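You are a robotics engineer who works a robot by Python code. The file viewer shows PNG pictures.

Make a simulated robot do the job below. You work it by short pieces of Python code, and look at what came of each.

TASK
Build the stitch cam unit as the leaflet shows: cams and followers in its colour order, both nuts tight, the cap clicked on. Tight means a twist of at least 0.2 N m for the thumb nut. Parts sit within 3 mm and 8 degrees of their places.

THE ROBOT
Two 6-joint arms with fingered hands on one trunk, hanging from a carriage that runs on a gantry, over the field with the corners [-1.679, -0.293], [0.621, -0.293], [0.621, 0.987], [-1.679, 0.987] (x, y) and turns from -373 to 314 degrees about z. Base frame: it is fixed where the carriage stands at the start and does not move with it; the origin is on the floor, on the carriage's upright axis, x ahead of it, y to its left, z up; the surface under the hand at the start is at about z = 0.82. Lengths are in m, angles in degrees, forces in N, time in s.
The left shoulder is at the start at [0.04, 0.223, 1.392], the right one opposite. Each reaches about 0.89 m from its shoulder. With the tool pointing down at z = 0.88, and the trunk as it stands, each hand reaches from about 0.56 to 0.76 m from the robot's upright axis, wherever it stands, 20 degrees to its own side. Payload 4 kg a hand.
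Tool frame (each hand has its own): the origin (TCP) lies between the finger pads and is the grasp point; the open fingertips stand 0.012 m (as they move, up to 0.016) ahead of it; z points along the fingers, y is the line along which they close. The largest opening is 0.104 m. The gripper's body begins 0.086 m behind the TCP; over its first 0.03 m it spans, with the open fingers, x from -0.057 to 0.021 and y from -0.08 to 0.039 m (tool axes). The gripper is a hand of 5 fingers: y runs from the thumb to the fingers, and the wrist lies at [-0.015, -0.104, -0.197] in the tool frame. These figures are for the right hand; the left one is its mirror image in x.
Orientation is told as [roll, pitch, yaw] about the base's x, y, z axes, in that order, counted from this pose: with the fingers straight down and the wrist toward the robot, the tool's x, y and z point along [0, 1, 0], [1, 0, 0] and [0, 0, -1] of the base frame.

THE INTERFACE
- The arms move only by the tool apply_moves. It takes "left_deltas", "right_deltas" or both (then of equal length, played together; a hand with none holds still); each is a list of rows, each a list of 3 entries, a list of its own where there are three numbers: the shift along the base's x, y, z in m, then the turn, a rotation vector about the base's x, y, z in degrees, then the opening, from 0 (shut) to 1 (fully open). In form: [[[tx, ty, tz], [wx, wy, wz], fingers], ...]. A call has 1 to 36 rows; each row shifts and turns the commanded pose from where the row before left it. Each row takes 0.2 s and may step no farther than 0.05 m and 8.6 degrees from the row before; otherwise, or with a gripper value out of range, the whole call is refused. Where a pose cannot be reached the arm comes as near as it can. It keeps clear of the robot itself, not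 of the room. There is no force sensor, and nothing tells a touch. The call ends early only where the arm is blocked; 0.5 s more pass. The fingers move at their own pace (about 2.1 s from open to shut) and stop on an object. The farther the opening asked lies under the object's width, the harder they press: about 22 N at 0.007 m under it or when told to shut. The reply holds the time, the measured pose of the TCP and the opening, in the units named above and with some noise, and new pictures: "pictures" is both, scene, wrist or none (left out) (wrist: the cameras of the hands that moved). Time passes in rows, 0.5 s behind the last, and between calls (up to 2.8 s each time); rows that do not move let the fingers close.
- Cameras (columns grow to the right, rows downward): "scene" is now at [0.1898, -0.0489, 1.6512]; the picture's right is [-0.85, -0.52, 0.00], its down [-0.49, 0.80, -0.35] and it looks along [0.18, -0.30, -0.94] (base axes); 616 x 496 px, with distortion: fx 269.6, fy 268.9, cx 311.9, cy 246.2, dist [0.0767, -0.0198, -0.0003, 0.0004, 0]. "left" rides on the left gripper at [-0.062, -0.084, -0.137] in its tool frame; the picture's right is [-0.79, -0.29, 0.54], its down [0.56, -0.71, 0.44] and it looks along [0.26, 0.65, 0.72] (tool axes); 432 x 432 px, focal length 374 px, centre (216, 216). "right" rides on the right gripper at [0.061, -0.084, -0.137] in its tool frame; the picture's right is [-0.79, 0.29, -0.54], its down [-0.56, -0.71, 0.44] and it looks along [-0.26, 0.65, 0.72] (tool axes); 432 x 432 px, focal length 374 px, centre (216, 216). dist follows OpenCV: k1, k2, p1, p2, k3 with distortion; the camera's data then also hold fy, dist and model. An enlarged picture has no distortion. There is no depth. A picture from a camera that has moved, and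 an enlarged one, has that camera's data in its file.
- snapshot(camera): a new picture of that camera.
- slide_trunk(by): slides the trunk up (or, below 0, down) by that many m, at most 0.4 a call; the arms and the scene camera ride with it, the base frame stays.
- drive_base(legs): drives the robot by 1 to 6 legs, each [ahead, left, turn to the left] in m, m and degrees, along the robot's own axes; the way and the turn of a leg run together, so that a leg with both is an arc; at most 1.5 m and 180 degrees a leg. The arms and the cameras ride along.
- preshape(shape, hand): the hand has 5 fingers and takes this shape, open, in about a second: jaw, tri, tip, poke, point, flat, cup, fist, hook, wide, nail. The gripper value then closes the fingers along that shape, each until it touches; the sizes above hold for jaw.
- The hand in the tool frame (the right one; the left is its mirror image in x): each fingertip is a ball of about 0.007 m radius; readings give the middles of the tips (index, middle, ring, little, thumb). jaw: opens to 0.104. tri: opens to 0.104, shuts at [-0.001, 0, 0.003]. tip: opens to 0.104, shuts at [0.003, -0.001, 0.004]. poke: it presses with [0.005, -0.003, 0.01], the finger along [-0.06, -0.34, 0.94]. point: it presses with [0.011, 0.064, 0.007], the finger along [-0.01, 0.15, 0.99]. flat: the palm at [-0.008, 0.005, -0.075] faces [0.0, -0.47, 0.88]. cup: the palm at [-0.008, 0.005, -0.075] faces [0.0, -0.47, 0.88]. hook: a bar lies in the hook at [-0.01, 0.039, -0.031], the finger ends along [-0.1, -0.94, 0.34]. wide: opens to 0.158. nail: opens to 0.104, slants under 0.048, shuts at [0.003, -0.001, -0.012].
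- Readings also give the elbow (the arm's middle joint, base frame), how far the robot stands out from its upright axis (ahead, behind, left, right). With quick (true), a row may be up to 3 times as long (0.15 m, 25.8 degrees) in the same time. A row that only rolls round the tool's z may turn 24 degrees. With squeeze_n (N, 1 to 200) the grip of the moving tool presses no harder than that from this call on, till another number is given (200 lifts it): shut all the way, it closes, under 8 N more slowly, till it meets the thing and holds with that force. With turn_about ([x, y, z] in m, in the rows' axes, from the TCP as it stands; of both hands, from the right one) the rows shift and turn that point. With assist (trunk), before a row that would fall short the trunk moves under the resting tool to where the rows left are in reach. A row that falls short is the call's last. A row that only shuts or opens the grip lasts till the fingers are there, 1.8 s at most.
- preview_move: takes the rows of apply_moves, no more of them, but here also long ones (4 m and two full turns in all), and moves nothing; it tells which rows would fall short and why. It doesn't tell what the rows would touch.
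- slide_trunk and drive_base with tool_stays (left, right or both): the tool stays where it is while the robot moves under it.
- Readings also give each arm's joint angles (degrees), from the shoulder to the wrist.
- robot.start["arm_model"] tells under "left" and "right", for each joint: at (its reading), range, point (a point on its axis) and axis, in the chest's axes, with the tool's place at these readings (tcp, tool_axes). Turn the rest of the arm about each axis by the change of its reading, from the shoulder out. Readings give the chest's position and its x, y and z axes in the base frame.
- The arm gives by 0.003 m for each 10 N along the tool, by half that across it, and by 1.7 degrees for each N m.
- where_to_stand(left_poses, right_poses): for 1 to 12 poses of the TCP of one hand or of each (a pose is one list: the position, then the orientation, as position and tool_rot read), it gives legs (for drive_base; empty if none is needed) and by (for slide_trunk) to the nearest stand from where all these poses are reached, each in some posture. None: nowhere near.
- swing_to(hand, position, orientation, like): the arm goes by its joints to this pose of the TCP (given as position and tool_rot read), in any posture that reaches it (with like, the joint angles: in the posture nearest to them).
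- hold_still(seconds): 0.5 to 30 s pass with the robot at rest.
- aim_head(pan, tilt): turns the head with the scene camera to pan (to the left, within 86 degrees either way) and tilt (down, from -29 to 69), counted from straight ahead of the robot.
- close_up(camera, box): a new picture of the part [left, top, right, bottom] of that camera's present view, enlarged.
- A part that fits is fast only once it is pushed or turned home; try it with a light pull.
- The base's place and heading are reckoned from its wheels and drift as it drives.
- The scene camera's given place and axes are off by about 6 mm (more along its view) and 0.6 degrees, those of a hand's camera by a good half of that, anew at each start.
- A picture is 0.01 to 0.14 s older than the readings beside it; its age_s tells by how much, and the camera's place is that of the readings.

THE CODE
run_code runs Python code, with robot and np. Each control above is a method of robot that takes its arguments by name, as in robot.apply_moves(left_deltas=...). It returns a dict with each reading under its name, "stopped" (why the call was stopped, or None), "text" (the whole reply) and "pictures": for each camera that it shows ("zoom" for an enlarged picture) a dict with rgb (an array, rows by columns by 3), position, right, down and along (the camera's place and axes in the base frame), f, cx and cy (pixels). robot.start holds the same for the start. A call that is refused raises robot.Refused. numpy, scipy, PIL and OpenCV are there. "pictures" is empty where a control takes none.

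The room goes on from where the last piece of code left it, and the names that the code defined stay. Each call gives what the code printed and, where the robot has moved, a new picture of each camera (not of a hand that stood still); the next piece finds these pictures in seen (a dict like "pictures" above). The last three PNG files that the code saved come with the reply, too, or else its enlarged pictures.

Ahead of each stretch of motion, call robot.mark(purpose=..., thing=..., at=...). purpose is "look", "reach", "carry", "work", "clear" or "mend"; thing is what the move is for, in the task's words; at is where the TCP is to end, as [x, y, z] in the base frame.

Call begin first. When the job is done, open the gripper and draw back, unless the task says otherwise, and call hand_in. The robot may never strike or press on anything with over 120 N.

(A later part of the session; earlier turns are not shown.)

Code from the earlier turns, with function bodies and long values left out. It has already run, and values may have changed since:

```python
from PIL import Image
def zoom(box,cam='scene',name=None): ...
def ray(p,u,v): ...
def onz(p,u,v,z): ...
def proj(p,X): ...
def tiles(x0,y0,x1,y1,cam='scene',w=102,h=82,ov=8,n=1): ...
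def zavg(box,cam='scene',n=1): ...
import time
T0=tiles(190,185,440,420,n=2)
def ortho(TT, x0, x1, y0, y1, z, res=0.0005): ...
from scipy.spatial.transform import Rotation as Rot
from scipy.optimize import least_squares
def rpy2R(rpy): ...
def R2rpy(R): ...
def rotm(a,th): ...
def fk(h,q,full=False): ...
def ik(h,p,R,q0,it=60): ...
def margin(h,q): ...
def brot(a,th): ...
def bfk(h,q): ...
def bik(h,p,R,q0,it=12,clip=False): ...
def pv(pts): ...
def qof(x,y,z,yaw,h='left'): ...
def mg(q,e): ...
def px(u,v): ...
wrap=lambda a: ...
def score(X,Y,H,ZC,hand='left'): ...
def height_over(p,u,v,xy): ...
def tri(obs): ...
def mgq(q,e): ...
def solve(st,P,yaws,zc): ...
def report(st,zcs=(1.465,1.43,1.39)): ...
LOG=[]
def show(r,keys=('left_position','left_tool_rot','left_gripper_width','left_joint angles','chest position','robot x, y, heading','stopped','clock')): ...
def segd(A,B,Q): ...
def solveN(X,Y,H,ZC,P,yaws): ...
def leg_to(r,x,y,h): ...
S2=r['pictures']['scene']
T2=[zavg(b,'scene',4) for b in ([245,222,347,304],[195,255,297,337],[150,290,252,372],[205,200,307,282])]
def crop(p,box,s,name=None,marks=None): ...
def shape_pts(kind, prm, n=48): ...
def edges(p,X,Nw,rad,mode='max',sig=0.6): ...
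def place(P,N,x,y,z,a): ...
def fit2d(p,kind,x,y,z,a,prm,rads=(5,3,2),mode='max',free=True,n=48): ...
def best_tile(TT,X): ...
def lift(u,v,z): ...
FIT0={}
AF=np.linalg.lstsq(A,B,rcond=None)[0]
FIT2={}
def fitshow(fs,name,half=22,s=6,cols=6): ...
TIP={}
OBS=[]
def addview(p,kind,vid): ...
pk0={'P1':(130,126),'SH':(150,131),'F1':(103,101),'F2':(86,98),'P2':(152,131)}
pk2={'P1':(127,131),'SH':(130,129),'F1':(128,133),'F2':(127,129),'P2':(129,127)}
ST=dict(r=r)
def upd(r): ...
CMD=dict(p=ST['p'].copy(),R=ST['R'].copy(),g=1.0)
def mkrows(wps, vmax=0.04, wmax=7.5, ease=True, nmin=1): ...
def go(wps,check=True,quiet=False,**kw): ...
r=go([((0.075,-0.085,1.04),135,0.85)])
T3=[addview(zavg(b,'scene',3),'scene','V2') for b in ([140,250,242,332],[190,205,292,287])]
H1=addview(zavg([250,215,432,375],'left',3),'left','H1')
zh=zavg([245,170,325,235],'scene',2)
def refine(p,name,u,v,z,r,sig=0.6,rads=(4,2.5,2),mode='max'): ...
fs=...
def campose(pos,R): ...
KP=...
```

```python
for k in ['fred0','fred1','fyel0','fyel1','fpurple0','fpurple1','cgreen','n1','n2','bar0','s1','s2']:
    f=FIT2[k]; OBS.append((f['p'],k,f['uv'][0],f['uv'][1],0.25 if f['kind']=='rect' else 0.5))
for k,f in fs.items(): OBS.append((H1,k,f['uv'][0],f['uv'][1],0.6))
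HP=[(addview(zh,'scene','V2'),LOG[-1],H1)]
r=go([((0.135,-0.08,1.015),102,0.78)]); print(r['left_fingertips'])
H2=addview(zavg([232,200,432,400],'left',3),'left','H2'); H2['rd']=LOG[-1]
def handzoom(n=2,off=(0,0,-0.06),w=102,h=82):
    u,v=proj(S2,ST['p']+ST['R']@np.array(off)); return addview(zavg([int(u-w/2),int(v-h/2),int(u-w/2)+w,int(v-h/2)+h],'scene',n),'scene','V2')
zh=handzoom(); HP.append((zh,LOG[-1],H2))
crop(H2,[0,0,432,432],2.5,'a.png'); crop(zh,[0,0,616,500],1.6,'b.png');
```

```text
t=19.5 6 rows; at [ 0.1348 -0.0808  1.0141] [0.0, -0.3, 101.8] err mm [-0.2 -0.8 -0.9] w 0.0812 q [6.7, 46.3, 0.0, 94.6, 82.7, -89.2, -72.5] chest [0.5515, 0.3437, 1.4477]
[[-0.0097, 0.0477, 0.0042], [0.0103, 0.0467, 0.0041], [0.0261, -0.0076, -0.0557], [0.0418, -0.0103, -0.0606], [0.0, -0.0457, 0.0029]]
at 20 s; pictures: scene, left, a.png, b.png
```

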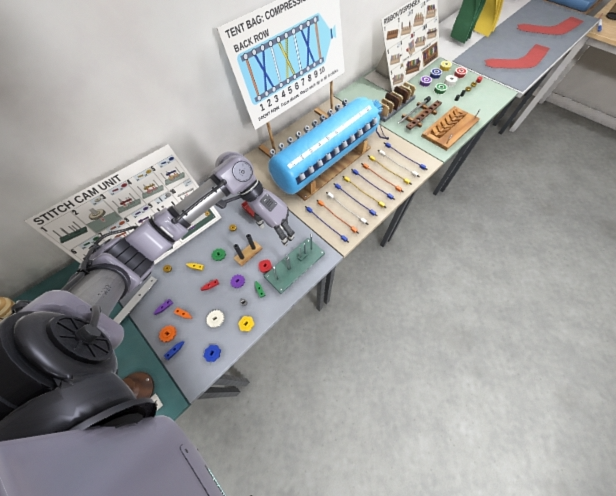

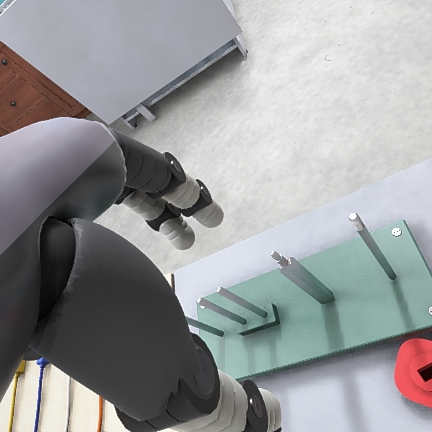

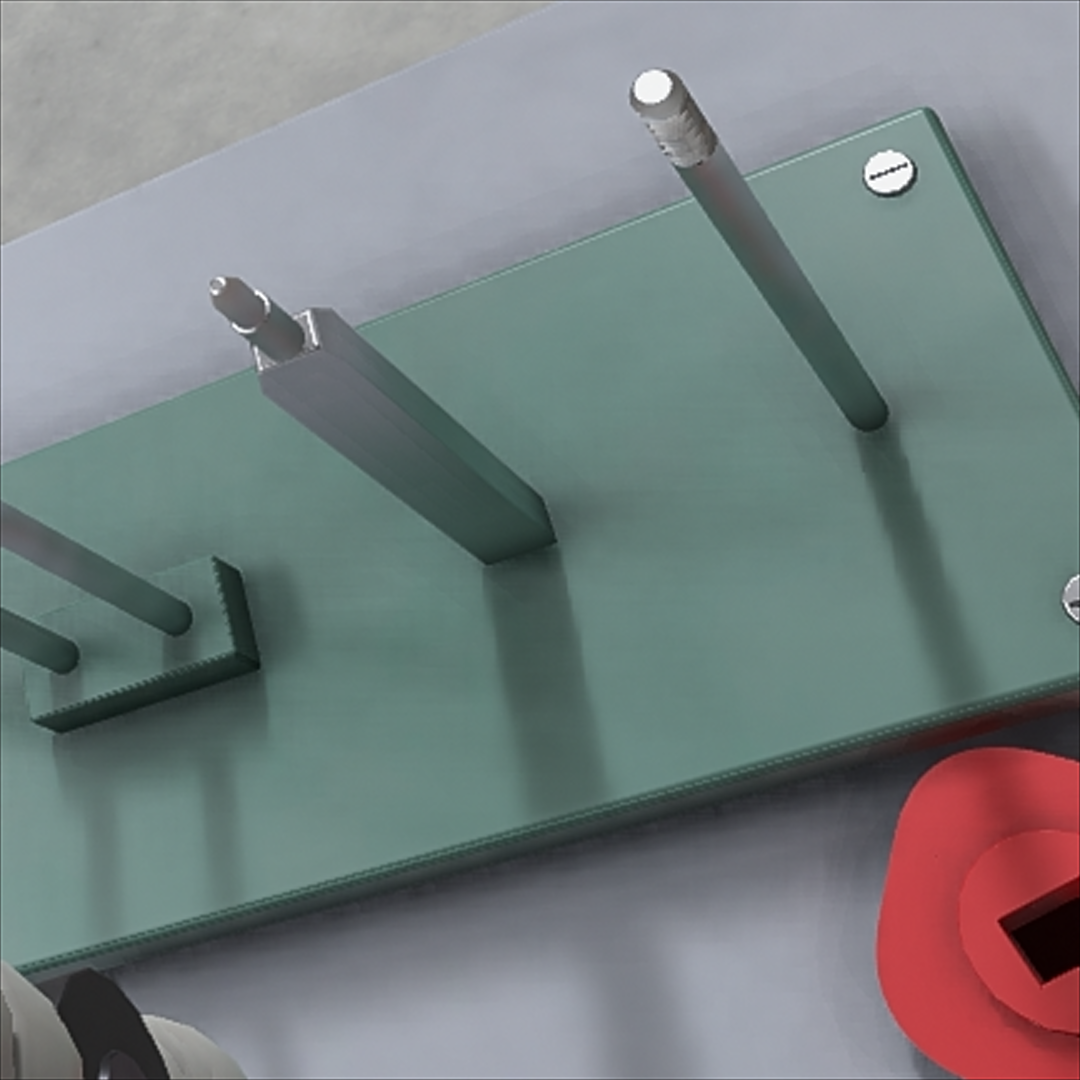

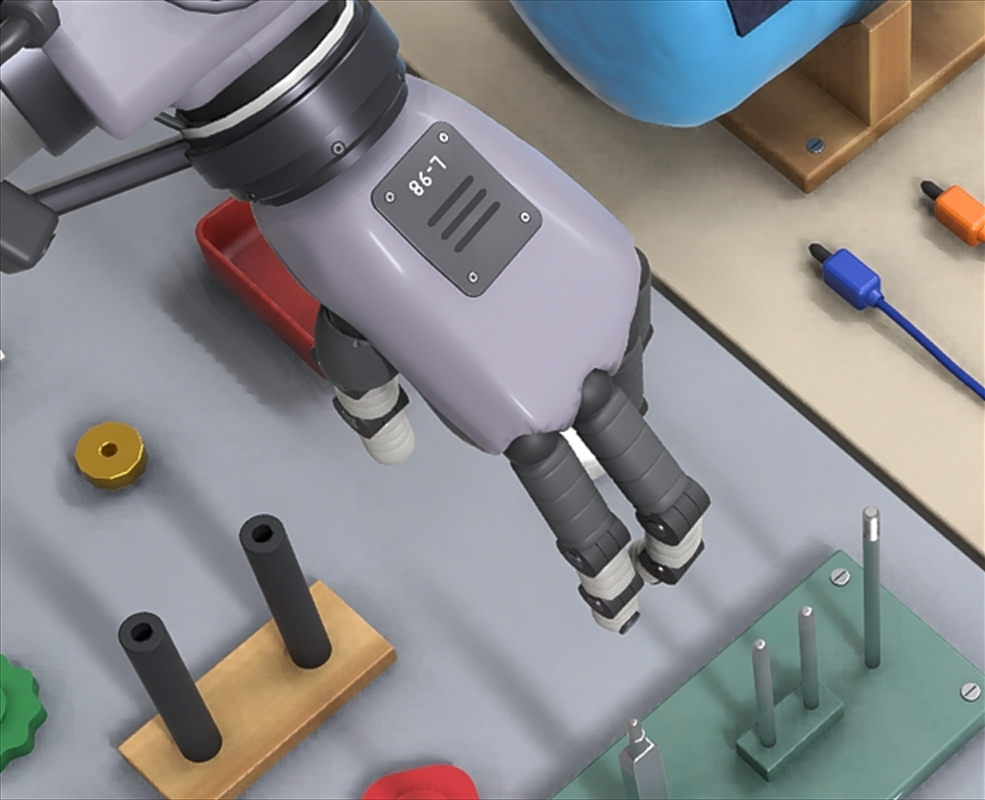

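```python
H2b=addview(zavg([185,235,305,355],'left',3),'left','H2'); H2b['rd']=LOG[-1]
fs={k:refine(H2,k,u/2.5,v/2.5,z,rr,rads=rd) for k,(u,v,z,rr,rd) in dict(sB=(889,171,0.834,0.0035,(3,2,2)),P1=(653,86,0.94,0.0021,(2,1.5))).items()}
crop(H2b,[0,0,432,432],2.5,'a.png')
for k,f in fs.items(): OBS.append((H2,k,f['uv'][0],f['uv'][1],0.6))
r=go([((0.30,-0.078,0.99),90,0.76),((0.40,-0.07,0.925),82,0.74)]); print(r['left_fingertips'])
H3=addview(zavg([200,200,432,432],'left',3),'left','H3'); H3['rd']=LOG[-1]
zh=handzoom(); HP.append((zh,LOG[-1],H3))
crop(H3,[0,0,432,432],2.5,'b.png'); crop(zh,[0,0,616,500],1.6,'c.png');
```

```text
sB 0.2105 0.0059 [0.0035] 0.11 1.00 [-0.3179  0.3513]
P1 0.1922 -0.0262 [0.0021] 0.07 1.00 [-0.1005  0.4113]
t=21.8 9 rows; at [ 0.3987 -0.072   0.9236] [0.2, -0.3, 81.9] err mm [-1.3 -2.  -1.4] w 0.0749 q [-53.4, 78.9, 0.0, 113.8, 107.5, -43.1, -105.2] chest [0.5514, 0.3437, 1.4477]
[[-0.0092, 0.045, 0.0043], [0.0101, 0.045, 0.0041], [0.0258, -0.0068, -0.0549], [0.0424, -0.0106, -0.0622], [-0.0004, -0.045, 0.0032]]
at 22 s; pictures: scene, left, a.png, b.png, c.png
```

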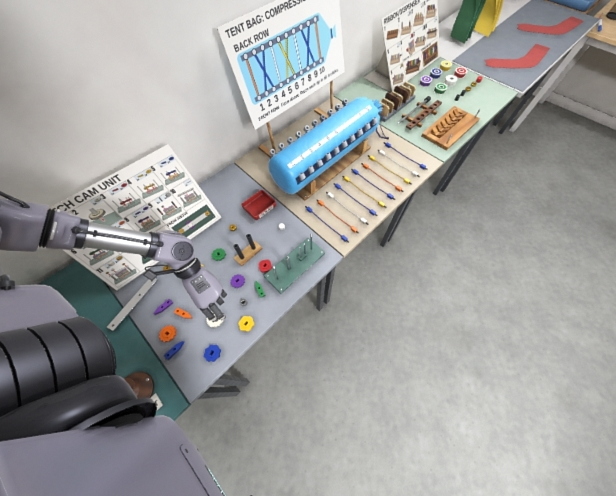

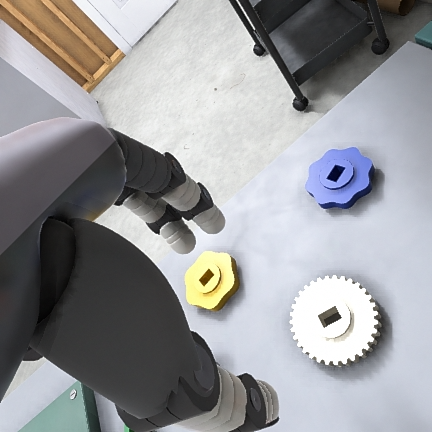

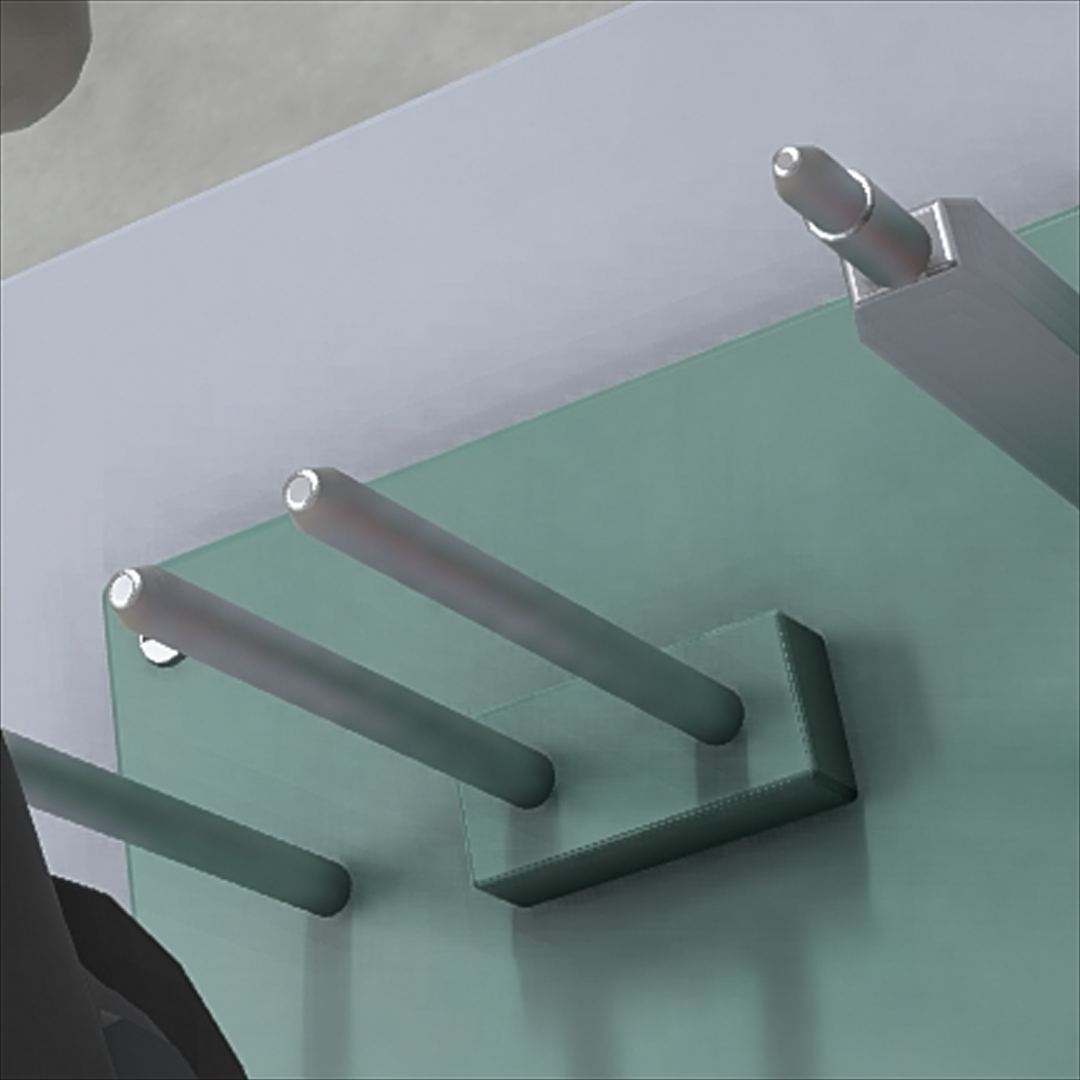

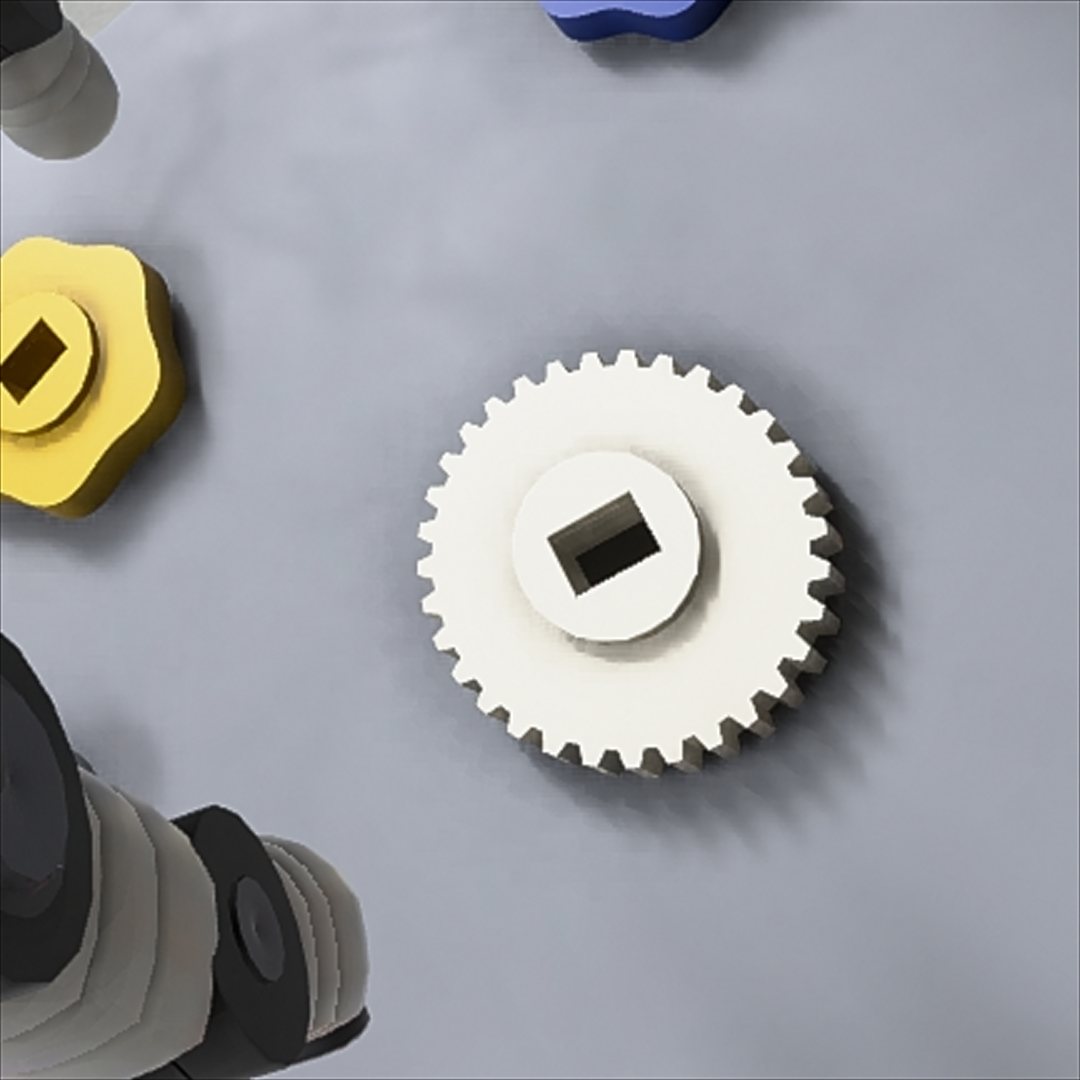

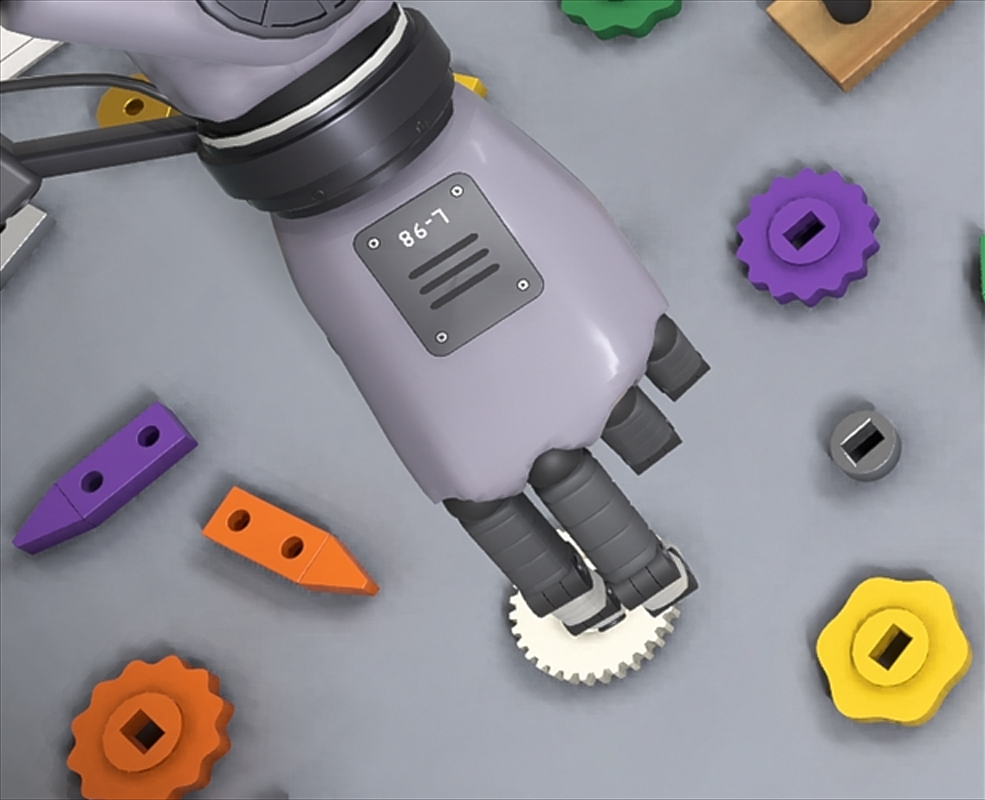

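```python
for k,(u,v) in dict(SH=(786,161),F1=(301,490),F2=(124,589)).items(): OBS.append((H2b,k,u/2.5,v/2.5,0.8))
def hview(box,vid,n=2):
    p=addview(zavg(box,'left',n),'left',vid); p['rd']=LOG[-1]; return p
H3b=hview([285,125,395,235],'H3'); H3c=hview([160,225,270,335],'H3'); H3d=hview([35,355,112,432],'H3')
fs={}
for k,p,(u,v),a in (('gear',H3,(604/2.5,543/2.5),-8.3),('cblue',H3b,((336-285)*432/110,(173-125)*432/110),21),('cyel',H3c,((206-160)*432/110,(277-225)*432/110),11.6)):
    X=onz(p,u,v,0.831); f=fit2d(p,'rect',X[0],X[1],0.831,a,[0.0126,0.0086],rads=(6,3,2)); f['p']=p; f['kind']='rect'; fs[k]=f
    print(k,'%.4f %.4f a=%.1f'%(f['x'],f['y'],f['a']),f['prm'],'%.2f %.2f'%(f['rms'],f['inl']))
    OBS.append((p,k,f['uv'][0],f['uv'][1],0.4 if p is H3 else 0.8))
f=refine(H3d,'sB',(73-35)*432/77,(394.5-355)*432/77,0.834,0.0035,rads=(8,4,3)); fs['sB']=f; OBS.append((H3d,'sB',f['uv'][0],f['uv'][1],1.5))
fitshow(list(fs.values()),'a.png',40,3,4)
def blob(p,u,v,r=4.5):
    # centre of a small bright screw ring on the dark plate
    g=p['rgb'].astype(float).mean(2)
    for it in range(6):
        x0,y0=int(u)-8,int(v)-8; w=g[y0:y0+17,x0:x0+17]; yy,xx=np.mgrid[y0:y0+17,x0:x0+17]+0.5; d=np.hypot(xx-u,yy-v)
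        bg=np.median(w[(d>r)&(d<r+2)]); m=np.clip(w-bg-8,0,45)*(d<=r)
        if m.sum()<1: return None
        u,v=(m*xx).sum()/m.sum(),(m*yy).sum()/m.sum()
    return u,v
PK=[[(353,90),(348,176),(474,231),(479,146)],[(443,137),(389,196),(473,276),(525,217)],[(457,190),(374,243),(441,337),(523,285)]]
HOBS=[]
for (z,rd,H),pk in zip(HP,PK):
    for i,(u,v) in enumerate(pk):
        b=blob(z,u/1.6,v/1.6); HOBS.append((z,H['vid'],i,b[0],b[1])); print(np.array(b)-[u/1.6,v/1.6],end=' ')
    print()
    Rt=rpy2R(rd['left_tool_rot']); print('mount',Rt.T@(H['position']-rd['left_position']),Rt.T@H['along'],Rt.T@H['right'],z['along'],z['position'])
    q=np.array(rd['left_joint angles']); p,R=fk('left',q); ax=np.array(rd['chest axes']).T; print('fk',rd['chest position']+ax@p-rd['left_position'],R2rpy(ax@R)-rd['left_tool_rot'],rd['left_elbow'])
```

```text
gear 0.4222 -0.0738 a=-8.7 [0.0127 0.0087] 0.03 1.00
cblue 0.4889 0.0064 a=20.4 [0.0131 0.009 ] 0.05 1.00
cyel 0.3624 0.0104 a=11.0 [0.0128 0.0089] 0.04 1.00
sB 0.2082 0.0054 [0.0035] 0.20 0.92 [-1.1235 -0.9605]
[ 0.4102 -0.0013] [0.0469 0.1727] [0.1907 0.6048] [-0.2681 -0.1889] 
mount [-0.0616 -0.0845 -0.1374] [0.2578 0.6468 0.7178] [-0.7897 -0.287   0.5422] [-0.3273 -0.3351 -0.8835] [0.3447 0.2937 1.7138]
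fk [0.0001 0.0005 0.0012] [-0.0557 -0.0179  0.0321] [0.4561, -0.1274, 1.2084]
[0.4162 0.207 ] [0.4423 0.5321] [-0.0212  0.6878] [ 0.2265 -0.0364] 
mount [-0.0603 -0.0842 -0.138 ] [0.2575 0.6473 0.7174] [-0.788  -0.2889  0.5436] [-0.3273 -0.3351 -0.8835] [0.3448 0.2937 1.7138]
fk [-0.0001  0.0004  0.0007] [ 0.0093 -0.0035  0.0101] [0.4584, -0.1277, 1.2139]
[0.202  0.8095] [-0.0491  0.212 ] [0.5371 0.2045] [ 0.1033 -0.1003] 
mount [-0.0624 -0.0838 -0.1377] [0.2571 0.6462 0.7187] [-0.7899 -0.288   0.5414] [-0.3274 -0.3351 -0.8835] [0.3447 0.2937 1.7139]
fk [0.0008 0.0005 0.0014] [-0.0928  0.014   0.0439] [0.553, -0.2177, 1.3848]
at 22 s; pictures: a.png
```

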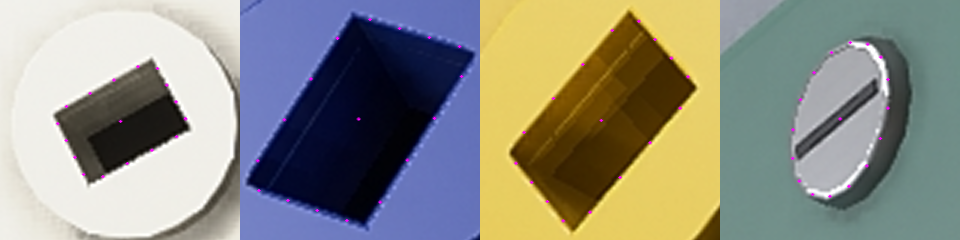

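```python
def camR(p):
    U,_,V=np.linalg.svd(np.array([p['right'],p['down'],p['along']]).T); return U@V
def setpose(p,pos,R):
    q={k:v for k,v in p.items()}; q['position']=pos; q['right'],q['down'],q['along']=R[:,0],R[:,1],R[:,2]; return q
MT=np.array([-0.0615,-0.0842,-0.1372]); U,_,V=np.linalg.svd(np.array([[-0.7892,-0.288,0.5424],[0.5583,-0.7055,0.4365],[0.2573,0.6468,0.718]]).T); MR=U@V
def toolpose(p,src):
    if src=='pic': Rt=camR(p)@MR.T; return p['position']-Rt@MT,Rt
    rd=p['rd']
    if src=='read': return np.array(rd['left_position']),rpy2R(rd['left_tool_rot'])
    if src=='fk':
        pp,R=fk('left',np.array(rd['left_joint angles'])); ax=np.array(rd['chest axes']).T; return rd['chest position']+ax@pp,ax@R
def rv(w): return Rot.from_rotvec(w).as_matrix()
def BA(src='read',spos=0.0004,srot=0.08,verbose=True,init=None):
    names=sorted({o[1] for o in OBS}); hv={}
    for o in OBS:
        if o[0]['kind']=='left': hv.setdefault(o[0]['vid'],o[0])
    for z,rd,H in HP: hv.setdefault(H['vid'],H)
    hids=sorted(hv); base={k:toolpose(hv[k],src) for k in hids}; sids=sorted({o[0]['vid'] for o in OBS if o[0]['kind']!='left'})
    sb={}
    for o in OBS:
        if o[0]['kind']!='left': sb.setdefault(o[0]['vid'],(o[0]['position'],camR(o[0])))
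    X0=[]
    for n in names:
        if init and n in init['X']: X0.append(init['X'][n])
        elif n in FIT0: f=FIT0[n]; X0.append(np.r_[np.array([f['x'],f['y'],1])@AF,f['z']])
        else: X0.append(tri([(o[0],o[2],o[3]) for o in OBS if o[1]==n])[0])
    X0=np.array(X0); ni={n:i for i,n in enumerate(names)}; nP=len(names)
    M0=np.array([[0.017,-0.05,-0.165],[-0.005,-0.05,-0.165],[-0.005,-0.02,-0.145],[0.017,-0.02,-0.145]])
    def unpack(x):
        i=0; X=X0+x[:3*nP].reshape(-1,3); i=3*nP; ms=x[i:i+6]; mh=x[i+6:i+12]; i+=12; M=M0+x[i:i+12].reshape(4,3); i+=12
        sv={k:x[i+6*j:i+6*j+6] for j,k in enumerate(sids)}; i+=6*len(sids); hvv={k:x[i+6*j:i+6*j+6] for j,k in enumerate(hids)}
        tp={k:(base[k][0]+hvv[k][:3],rv(hvv[k][3:])@base[k][1]) for k in hids}
        cams={k:(tp[k][0]+tp[k][1]@(MT+mh[:3]),tp[k][1]@rv(mh[3:])@MR) for k in hids}
        for k in sids:
            p0,Rc=sb[k]; cams[k]=(p0+Rc@ms[:3]+sv[k][:3],rv(sv[k][3:])@Rc@rv(ms[3:]))
        return X,ms,mh,M,sv,hvv,tp,cams
    def pj(p,cam,X):
        c=(X-cam[0])@cam[1]; return np.array([p['f']*c[0]/c[2]+p['cx'],p['f']*c[1]/c[2]+p['cy']])
    def f(x):
        X,ms,mh,M,sv,hvv,tp,cams=unpack(x); r=[]
        for p,n,u,v,s in OBS: r.append((pj(p,cams[p['vid']],X[ni[n]])-[u,v])/s)
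        for p,vid,i,u,v in HOBS: r.append((pj(p,cams[p['vid']],tp[vid][0]+tp[vid][1]@M[i])-[u,v])/0.4)
        r+= [ms[:3]/np.array([0.005,0.005,0.008]),ms[3:]/np.radians(0.5),mh[:3]/0.003,mh[3:]/np.radians(0.3),x[:3*nP]/0.05,x[3*nP+12:3*nP+24]/0.05]
        for k in sids: r+=[sv[k][:3]/(np.array([0.01,0.01,0.0005]) if k!='V2' else 0.0001),sv[k][3:]/np.radians([0.08,0.08,1.0] if k!='V2' else [0.03]*3)]
        for k in hids: r+=[hvv[k][:3]/spos,hvv[k][3:]/np.radians(srot)]
        for grp in (['sA','sB','sC','sD'],['gear','cred','cyel','cblue','cgreen','corange','cpurple'],[n for n in names if n[0]=='f'],['P1','P2'],['F1','F2'],['s1','s2'],['n1','n2']):
            zs=X[[ni[n] for n in grp],2]; r.append((zs-zs.mean())/0.0002)
        r.append([(np.linalg.norm(X[ni['sA']]-X[ni['sC']])-0.2)/0.001])
        return np.concatenate(r)
    x=np.zeros(3*nP+24+6*len(sids)+6*len(hids)); res=least_squares(f,x,x_scale=1e-3,loss='soft_l1',f_scale=1.5,max_nfev=40)
    X,ms,mh,M,sv,hvv,tp,cams=unpack(res.x); rr=f(res.x); cov=np.linalg.inv(res.jac.T@res.jac); sd=np.sqrt(np.diag(cov))
    out=dict(X=dict(zip(names,X)),ms=ms,mh=mh,M=M,cams=cams,tp=tp,cost=res.cost,sv=sv,hv=hvv)
    if verbose:
        print(src,'cost %.1f'%res.cost,'ms',ms[:3]*1e3,np.degrees(ms[3:]),'mh',mh[:3]*1e3,np.degrees(mh[3:]),'sd mh',sd[3*nP+6:3*nP+9]*1e3)
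        for k in hids: print(' ',k,(hvv[k][:3]*1e3).round(2),np.degrees(hvv[k][3:]).round(3))
        print('  V0',sv['V0'][:3]*1e3,np.degrees(sv['V0'][3:]))
        for i,o in enumerate(OBS):
            if np.abs(rr[2*i:2*i+2]).max()>2: print('  out',o[0]['vid'],o[1],rr[2*i:2*i+2].round(1))
        print('  ',{n:(out['X'][n].round(4).tolist()) for n in ('gear','SH','F1','P1','sA')},'sd SH',sd[3*ni['SH']:3*ni['SH']+3]*1e3)
    return out
t=time.time()
Bs={s:BA(s) for s in ('read','pic','fk')}; print(time.time()-t)
```

```text
read cost 41.5 ms [ 0.2974 -0.6827 -1.0567] [-0.1191  0.1616  0.559 ] mh [-1.3006  3.7504 -0.3091] [ 0.134   0.2613 -0.1128] sd mh [1.0041 1.0658 2.6161]
  H1 [ 0.01 -0.02 -0.01] [-0.018 -0.058 -0.006]
  H2 [-0.18  0.07 -0.16] [-0.029  0.121  0.012]
  H3 [ 0.22 -0.02  0.17] [ 0.04  -0.06   0.006]
  V0 [-3.1753  1.373   0.1511] [ 0.0105 -0.0416 -0.0486]
   {'gear': [0.4223, -0.0715, 0.8332], 'SH': [0.1378, -0.0282, 0.9444], 'F1': [0.0817, -0.028, 0.9234], 'P1': [0.1936, -0.0282, 0.9483], 'sA': [0.2102, -0.0629, 0.8374]} sd SH [1.1101 1.099  2.6879]
pic cost 45.1 ms [ 3.0685 -0.1073 -6.1016] [-0.1031  0.1215  0.5213] mh [-1.8822  5.0878 -0.7144] [ 0.0918  0.2391 -0.1209] sd mh [1.123  1.2156 2.6792]
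  H1 [-0.42 -0.33  0.23] [ 0.    -0.058 -0.008]
  H2 [ 0.32 -0.43 -0.49] [-0.03   0.086  0.028]
  H3 [-0.59 -0.37  0.24] [ 0.044 -0.025  0.011]
  V0 [-0.3051  2.1211 -0.225 ] [ 0.0264 -0.0225 -0.037 ]
   {'gear': [0.4231, -0.0699, 0.8327], 'SH': [0.1369, -0.0267, 0.9442], 'F1': [0.0805, -0.0265, 0.9232], 'P1': [0.193, -0.0266, 0.9481], 'sA': [0.2097, -0.0615, 0.8367]} sd SH [1.291  1.2147 2.7522]
fk cost 62.7 ms [-0.7726 -2.5623 -4.8416] [-0.1465  0.0799  0.3077] mh [-3.3093  1.8235  0.1509] [ 0.2133  0.4261 -0.3424] sd mh [1.9069 1.5115 2.6466]
  H1 [-0.63 -2.37  1.34] [-0.023 -0.039  0.016]
  H2 [ 0.11 -0.82  1.32] [-0.008  0.045  0.003]
  H3 [1.3  0.4  0.45] [ 0.007 -0.158 -0.012]
  V0 [-2.1171 -1.1062 -0.1147] [-0.0013 -0.0255 -0.0662]
   {'gear': [0.4251, -0.0728, 0.8334], 'SH': [0.1392, -0.0306, 0.9454], 'F1': [0.0829, -0.0305, 0.9245], 'P1': [0.1952, -0.0303, 0.9494], 'sA': [0.2119, -0.0651, 0.8376]} sd SH [2.1573 1.589  2.7659]
34.40363335609436
at 22 s; pictures: none, as the robot has not moved
```

```python
B=Bs['read']
def handcam(p,tp=None,B_=None):
    B_=B_ or B; mh=B_['mh']; t,R=tp if tp is not None else toolpose(p,'read')
    return setpose(p,t+R@(MT+mh[:3]),R@rv(mh[3:])@MR)
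def toolcam(p,B_=None): return handcam(p,(np.zeros(3),np.eye(3)),B_)
def ballring(p,C,r,n=36):
    d=C-p['position']; D=np.linalg.norm(d); d/=D; a=np.cross(d,[0.3,0.5,0.8]); a/=np.linalg.norm(a); b=np.cross(d,a); t=np.linspace(0,2*np.pi,n,endpoint=False)
    nn=np.cos(t)[:,None]*a+np.sin(t)[:,None]*b; return C+r*nn*np.sqrt(1-(r/D)**2)-d*r*r/D,nn,np.cross(d,nn)
Fa=hview([150,180,240,270],'H3',3); Fb=hview([215,350,297,432],'H3',3)
ft=np.array(LOG[-1]['left_fingertips']); print(ft)
ims=[]
for p,idx in ((Fa,(0,1)),(Fb,(4,))):
    c=toolcam(p); mk=np.vstack([proj(c,ballring(c,ft[i],0.007)[0]) for i in idx]); ims.append(crop(p,[0,0,432,432],1.5,marks=mk))
Image.fromarray(np.hstack(ims)).save('a.png')
ims=[]
for z,rd,H in HP[:2]:
    c=setpose(z,*B['cams']['V2']); t,R=B['tp'][H['vid']]; f_=np.array(rd['left_fingertips'])
    for i in (4,0):
        C=t+R@f_[i]; u,v=proj(c,C).round(); ims.append(crop(z,[u-35,v-35,u+35,v+35],4.5,marks=proj(c,ballring(c,C,0.007,20)[0])))
Image.fromarray(np.hstack(ims)).save('b.png')
```

```text
[[-0.0092  0.045   0.0043]
 [ 0.0101  0.045   0.0041]
 [ 0.0258 -0.0068 -0.0549]
 [ 0.0424 -0.0106 -0.0622]
 [-0.0004 -0.045   0.0032]]
at 22 s; pictures: a.png, b.png
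```

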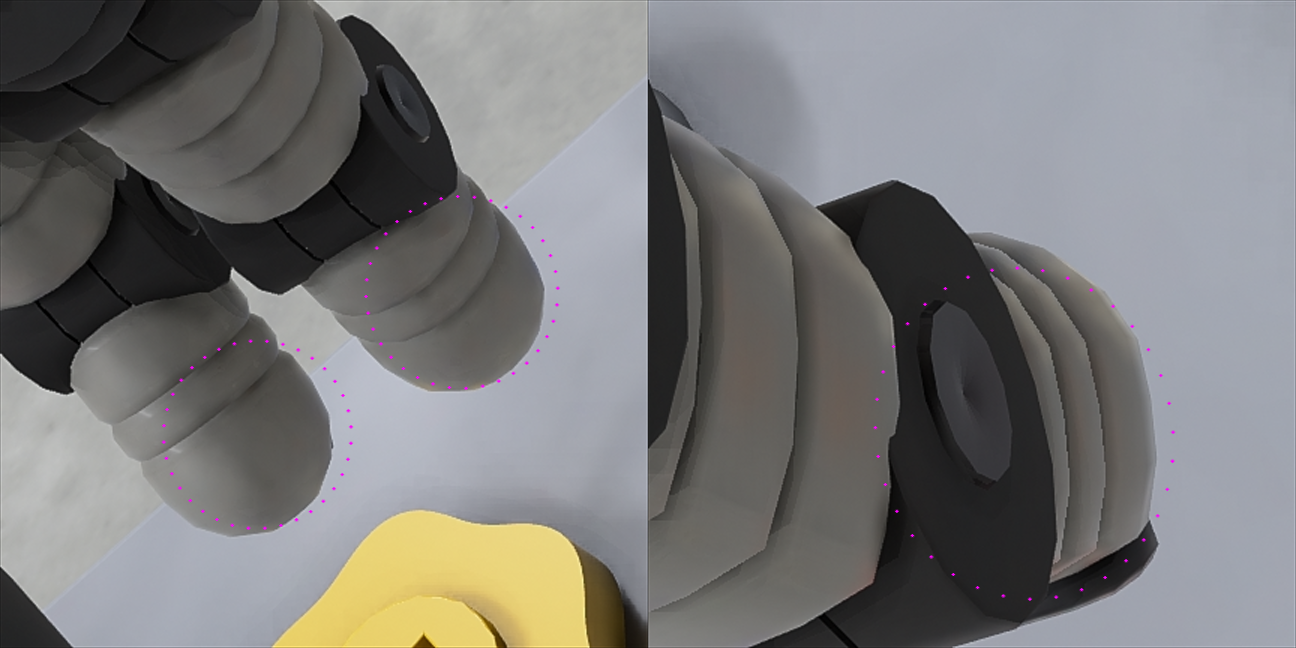

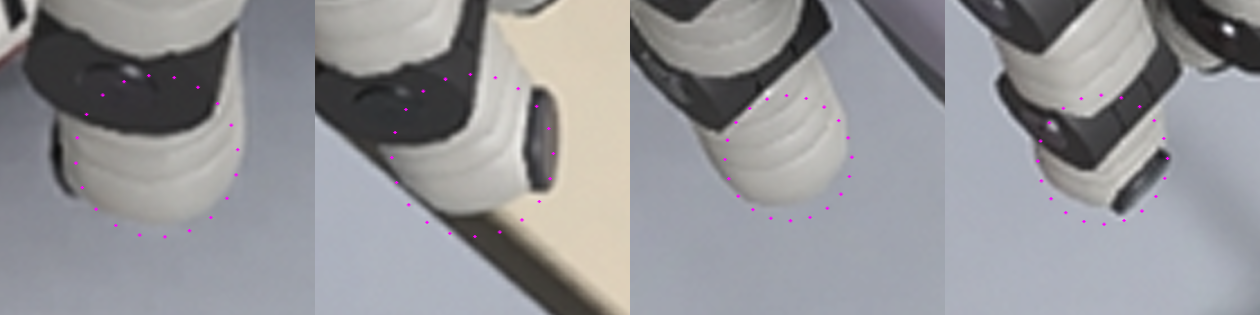

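```python
Ga=hview([280,268,390,378],'H3',3); c=setpose(Ga,*B['cams']['H3']); G=B['X']['gear']
ims=[]
def ring(C,r,z,n=72): t=np.linspace(0,2*np.pi,n,endpoint=False); return np.c_[C[0]+r*np.cos(t),C[1]+r*np.sin(t),np.full(n,z)]
f=fit2d(c,'circ',G[0],G[1],G[2],0,[0.012],rads=(4,2)); print('hub',f['x']-G[0],f['y']-G[1],f['prm'],f['inl'])
crop(Ga,[0,0,432,432],2.7,'a.png',marks=proj(c,np.r_[ring(G,0.0265,G[2]-0.002),ring(G,0.0265,G[2]-0.010)]))
c=setpose(H3b,*B['cams']['H3']); G=B['X']['cblue']
crop(H3b,[60,60,390,390],3,'b.png',marks=proj(c,np.r_[ring(G,0.024,G[2]-0.002),ring(G,0.024,G[2]-0.010)]))
for k,v in B['X'].items(): print(k,v.round(4),end='; ')
```

```text
hub -4.90177829486349e-05 -3.3062226358890334e-05 [0.0123] 0.8958333333333334
F1 [ 0.0817 -0.028   0.9234]; F2 [ 0.0603 -0.0282  0.9199]; P1 [ 0.1936 -0.0282  0.9483]; P2 [ 0.0283 -0.0282  0.9484]; SH [ 0.1378 -0.0282  0.9444]; bar0 [ 0.4955 -0.329   0.8302]; bar1 [ 0.5506 -0.3133  0.8254]; bar2 [ 0.6551 -0.2793  0.8254]; cap [ 0.0385 -0.1806  0.8351]; cblue [0.4882 0.0079 0.8333]; cgreen [ 0.2789 -0.2544  0.8334]; collar [ 0.3267 -0.0487  0.8329]; corange [ 0.5507 -0.1376  0.8332]; cpurple [ 0.294  -0.1235  0.8332]; cred [ 0.1899 -0.1006  0.8333]; cyel [0.3629 0.0119 0.8333]; fblue0 [ 0.5588 -0.0806  0.8333]; fblue1 [ 0.5807 -0.0793  0.8333]; fgreen0 [ 0.259  -0.0493  0.8333]; fgreen1 [ 0.2655 -0.0283  0.8333]; forange0 [ 0.4835 -0.1546  0.8333]; forange1 [ 0.4912 -0.1752  0.8333]; fpurple0 [ 0.5189 -0.2216  0.8333]; fpurple1 [ 0.4971 -0.2219  0.8333]; fred0 [ 0.3714 -0.1779  0.8334]; fred1 [ 0.3503 -0.1724  0.8334]; fyel0 [ 0.3655 -0.2754  0.8333]; fyel1 [ 0.3537 -0.257   0.8333]; gear [ 0.4223 -0.0715  0.8332]; n1 [ 0.4356 -0.3308  0.8355]; n2 [ 0.174  -0.3081  0.8355]; s1 [ 0.2275 -0.1822  0.9222]; s2 [ 0.1739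 -0.1836  0.9222]; sA [ 0.2102 -0.0629  0.8374]; sB [0.2103 0.0067 0.8373]; sC [ 0.0111 -0.0628  0.8373]; sD [0.0112 0.0068 0.8373];
at 22 s; pictures: a.png, b.png
```

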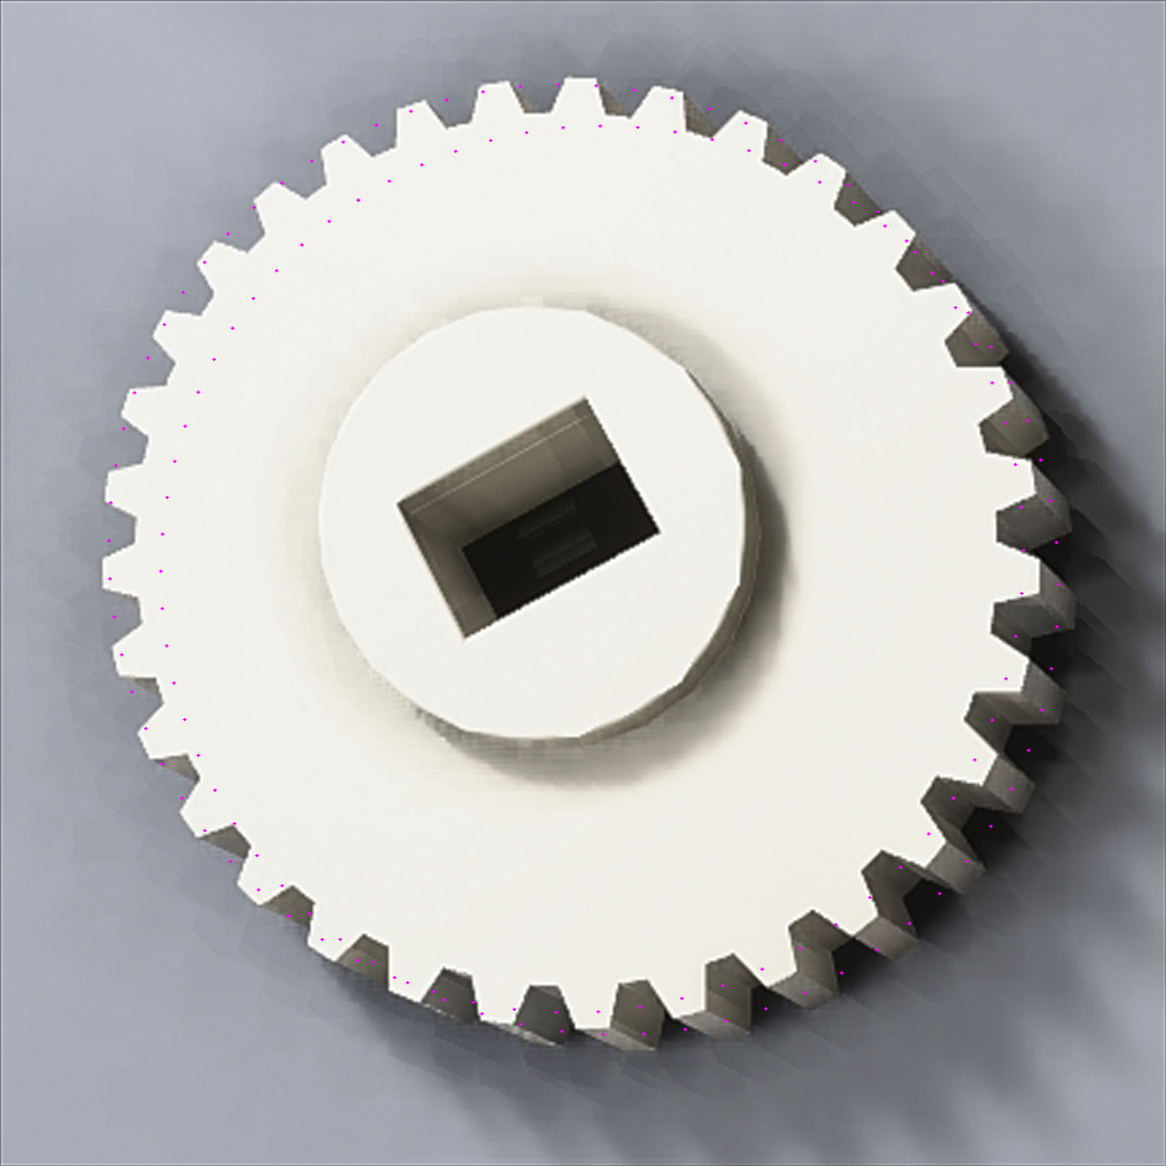

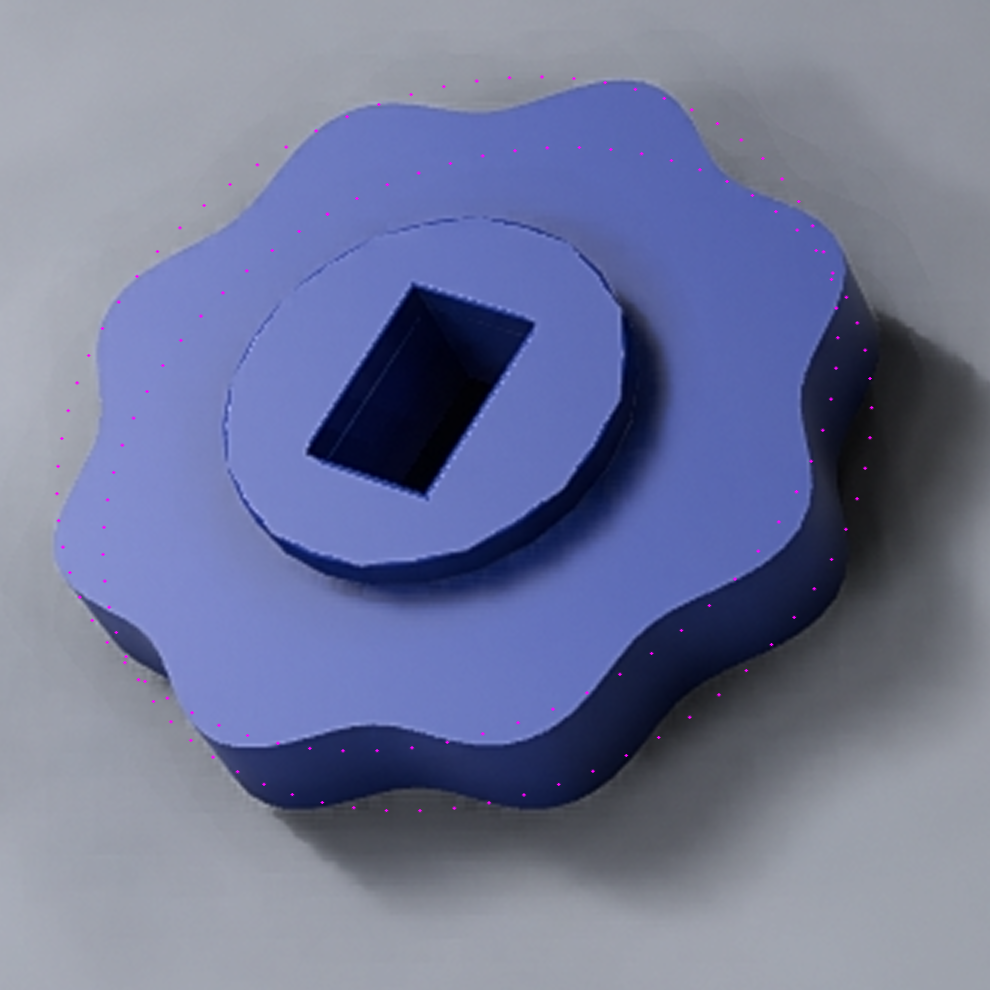

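```python
def rebase():
    CMD.update(p=ST['p'].copy(),R=ST['R'].copy())
CMD.update(p=B['tp']['H3'][0].copy(),R=ST['R'].copy())
G=B['X']['gear']
r=go([((G[0],G[1],0.865),81.5,0.68),((G[0],G[1],0.832),81.5,0.66)],vmax=[0.03,0.012]); print(r['left_fingertips'])
H4=hview([130,200,330,400],'H4'); crop(H4,[0,0,432,432],2,'a.png')
zh=handzoom(); HP.append((zh,LOG[-1],H4)); crop(zh,[0,0,616,500],1.6,'b.png');
```

```text
t=23.5 6 rows; at [ 0.4229 -0.0701  0.8325] [-0.1, 0.3, 81.8] err mm [0.6 1.4 0.5] w 0.0721 q [-37.2, 47.3, 0.0, 99.2, 83.6, -66.3, -110.2] chest [0.5514, 0.3437, 1.4477]
[[-0.0084, 0.0413, 0.004], [0.0095, 0.0421, 0.0041], [0.0258, -0.0068, -0.0549], [0.0424, -0.0106, -0.0622], [-0.0002, -0.043, 0.0029]]
at 24 s; pictures: scene, left, a.png, b.png
```

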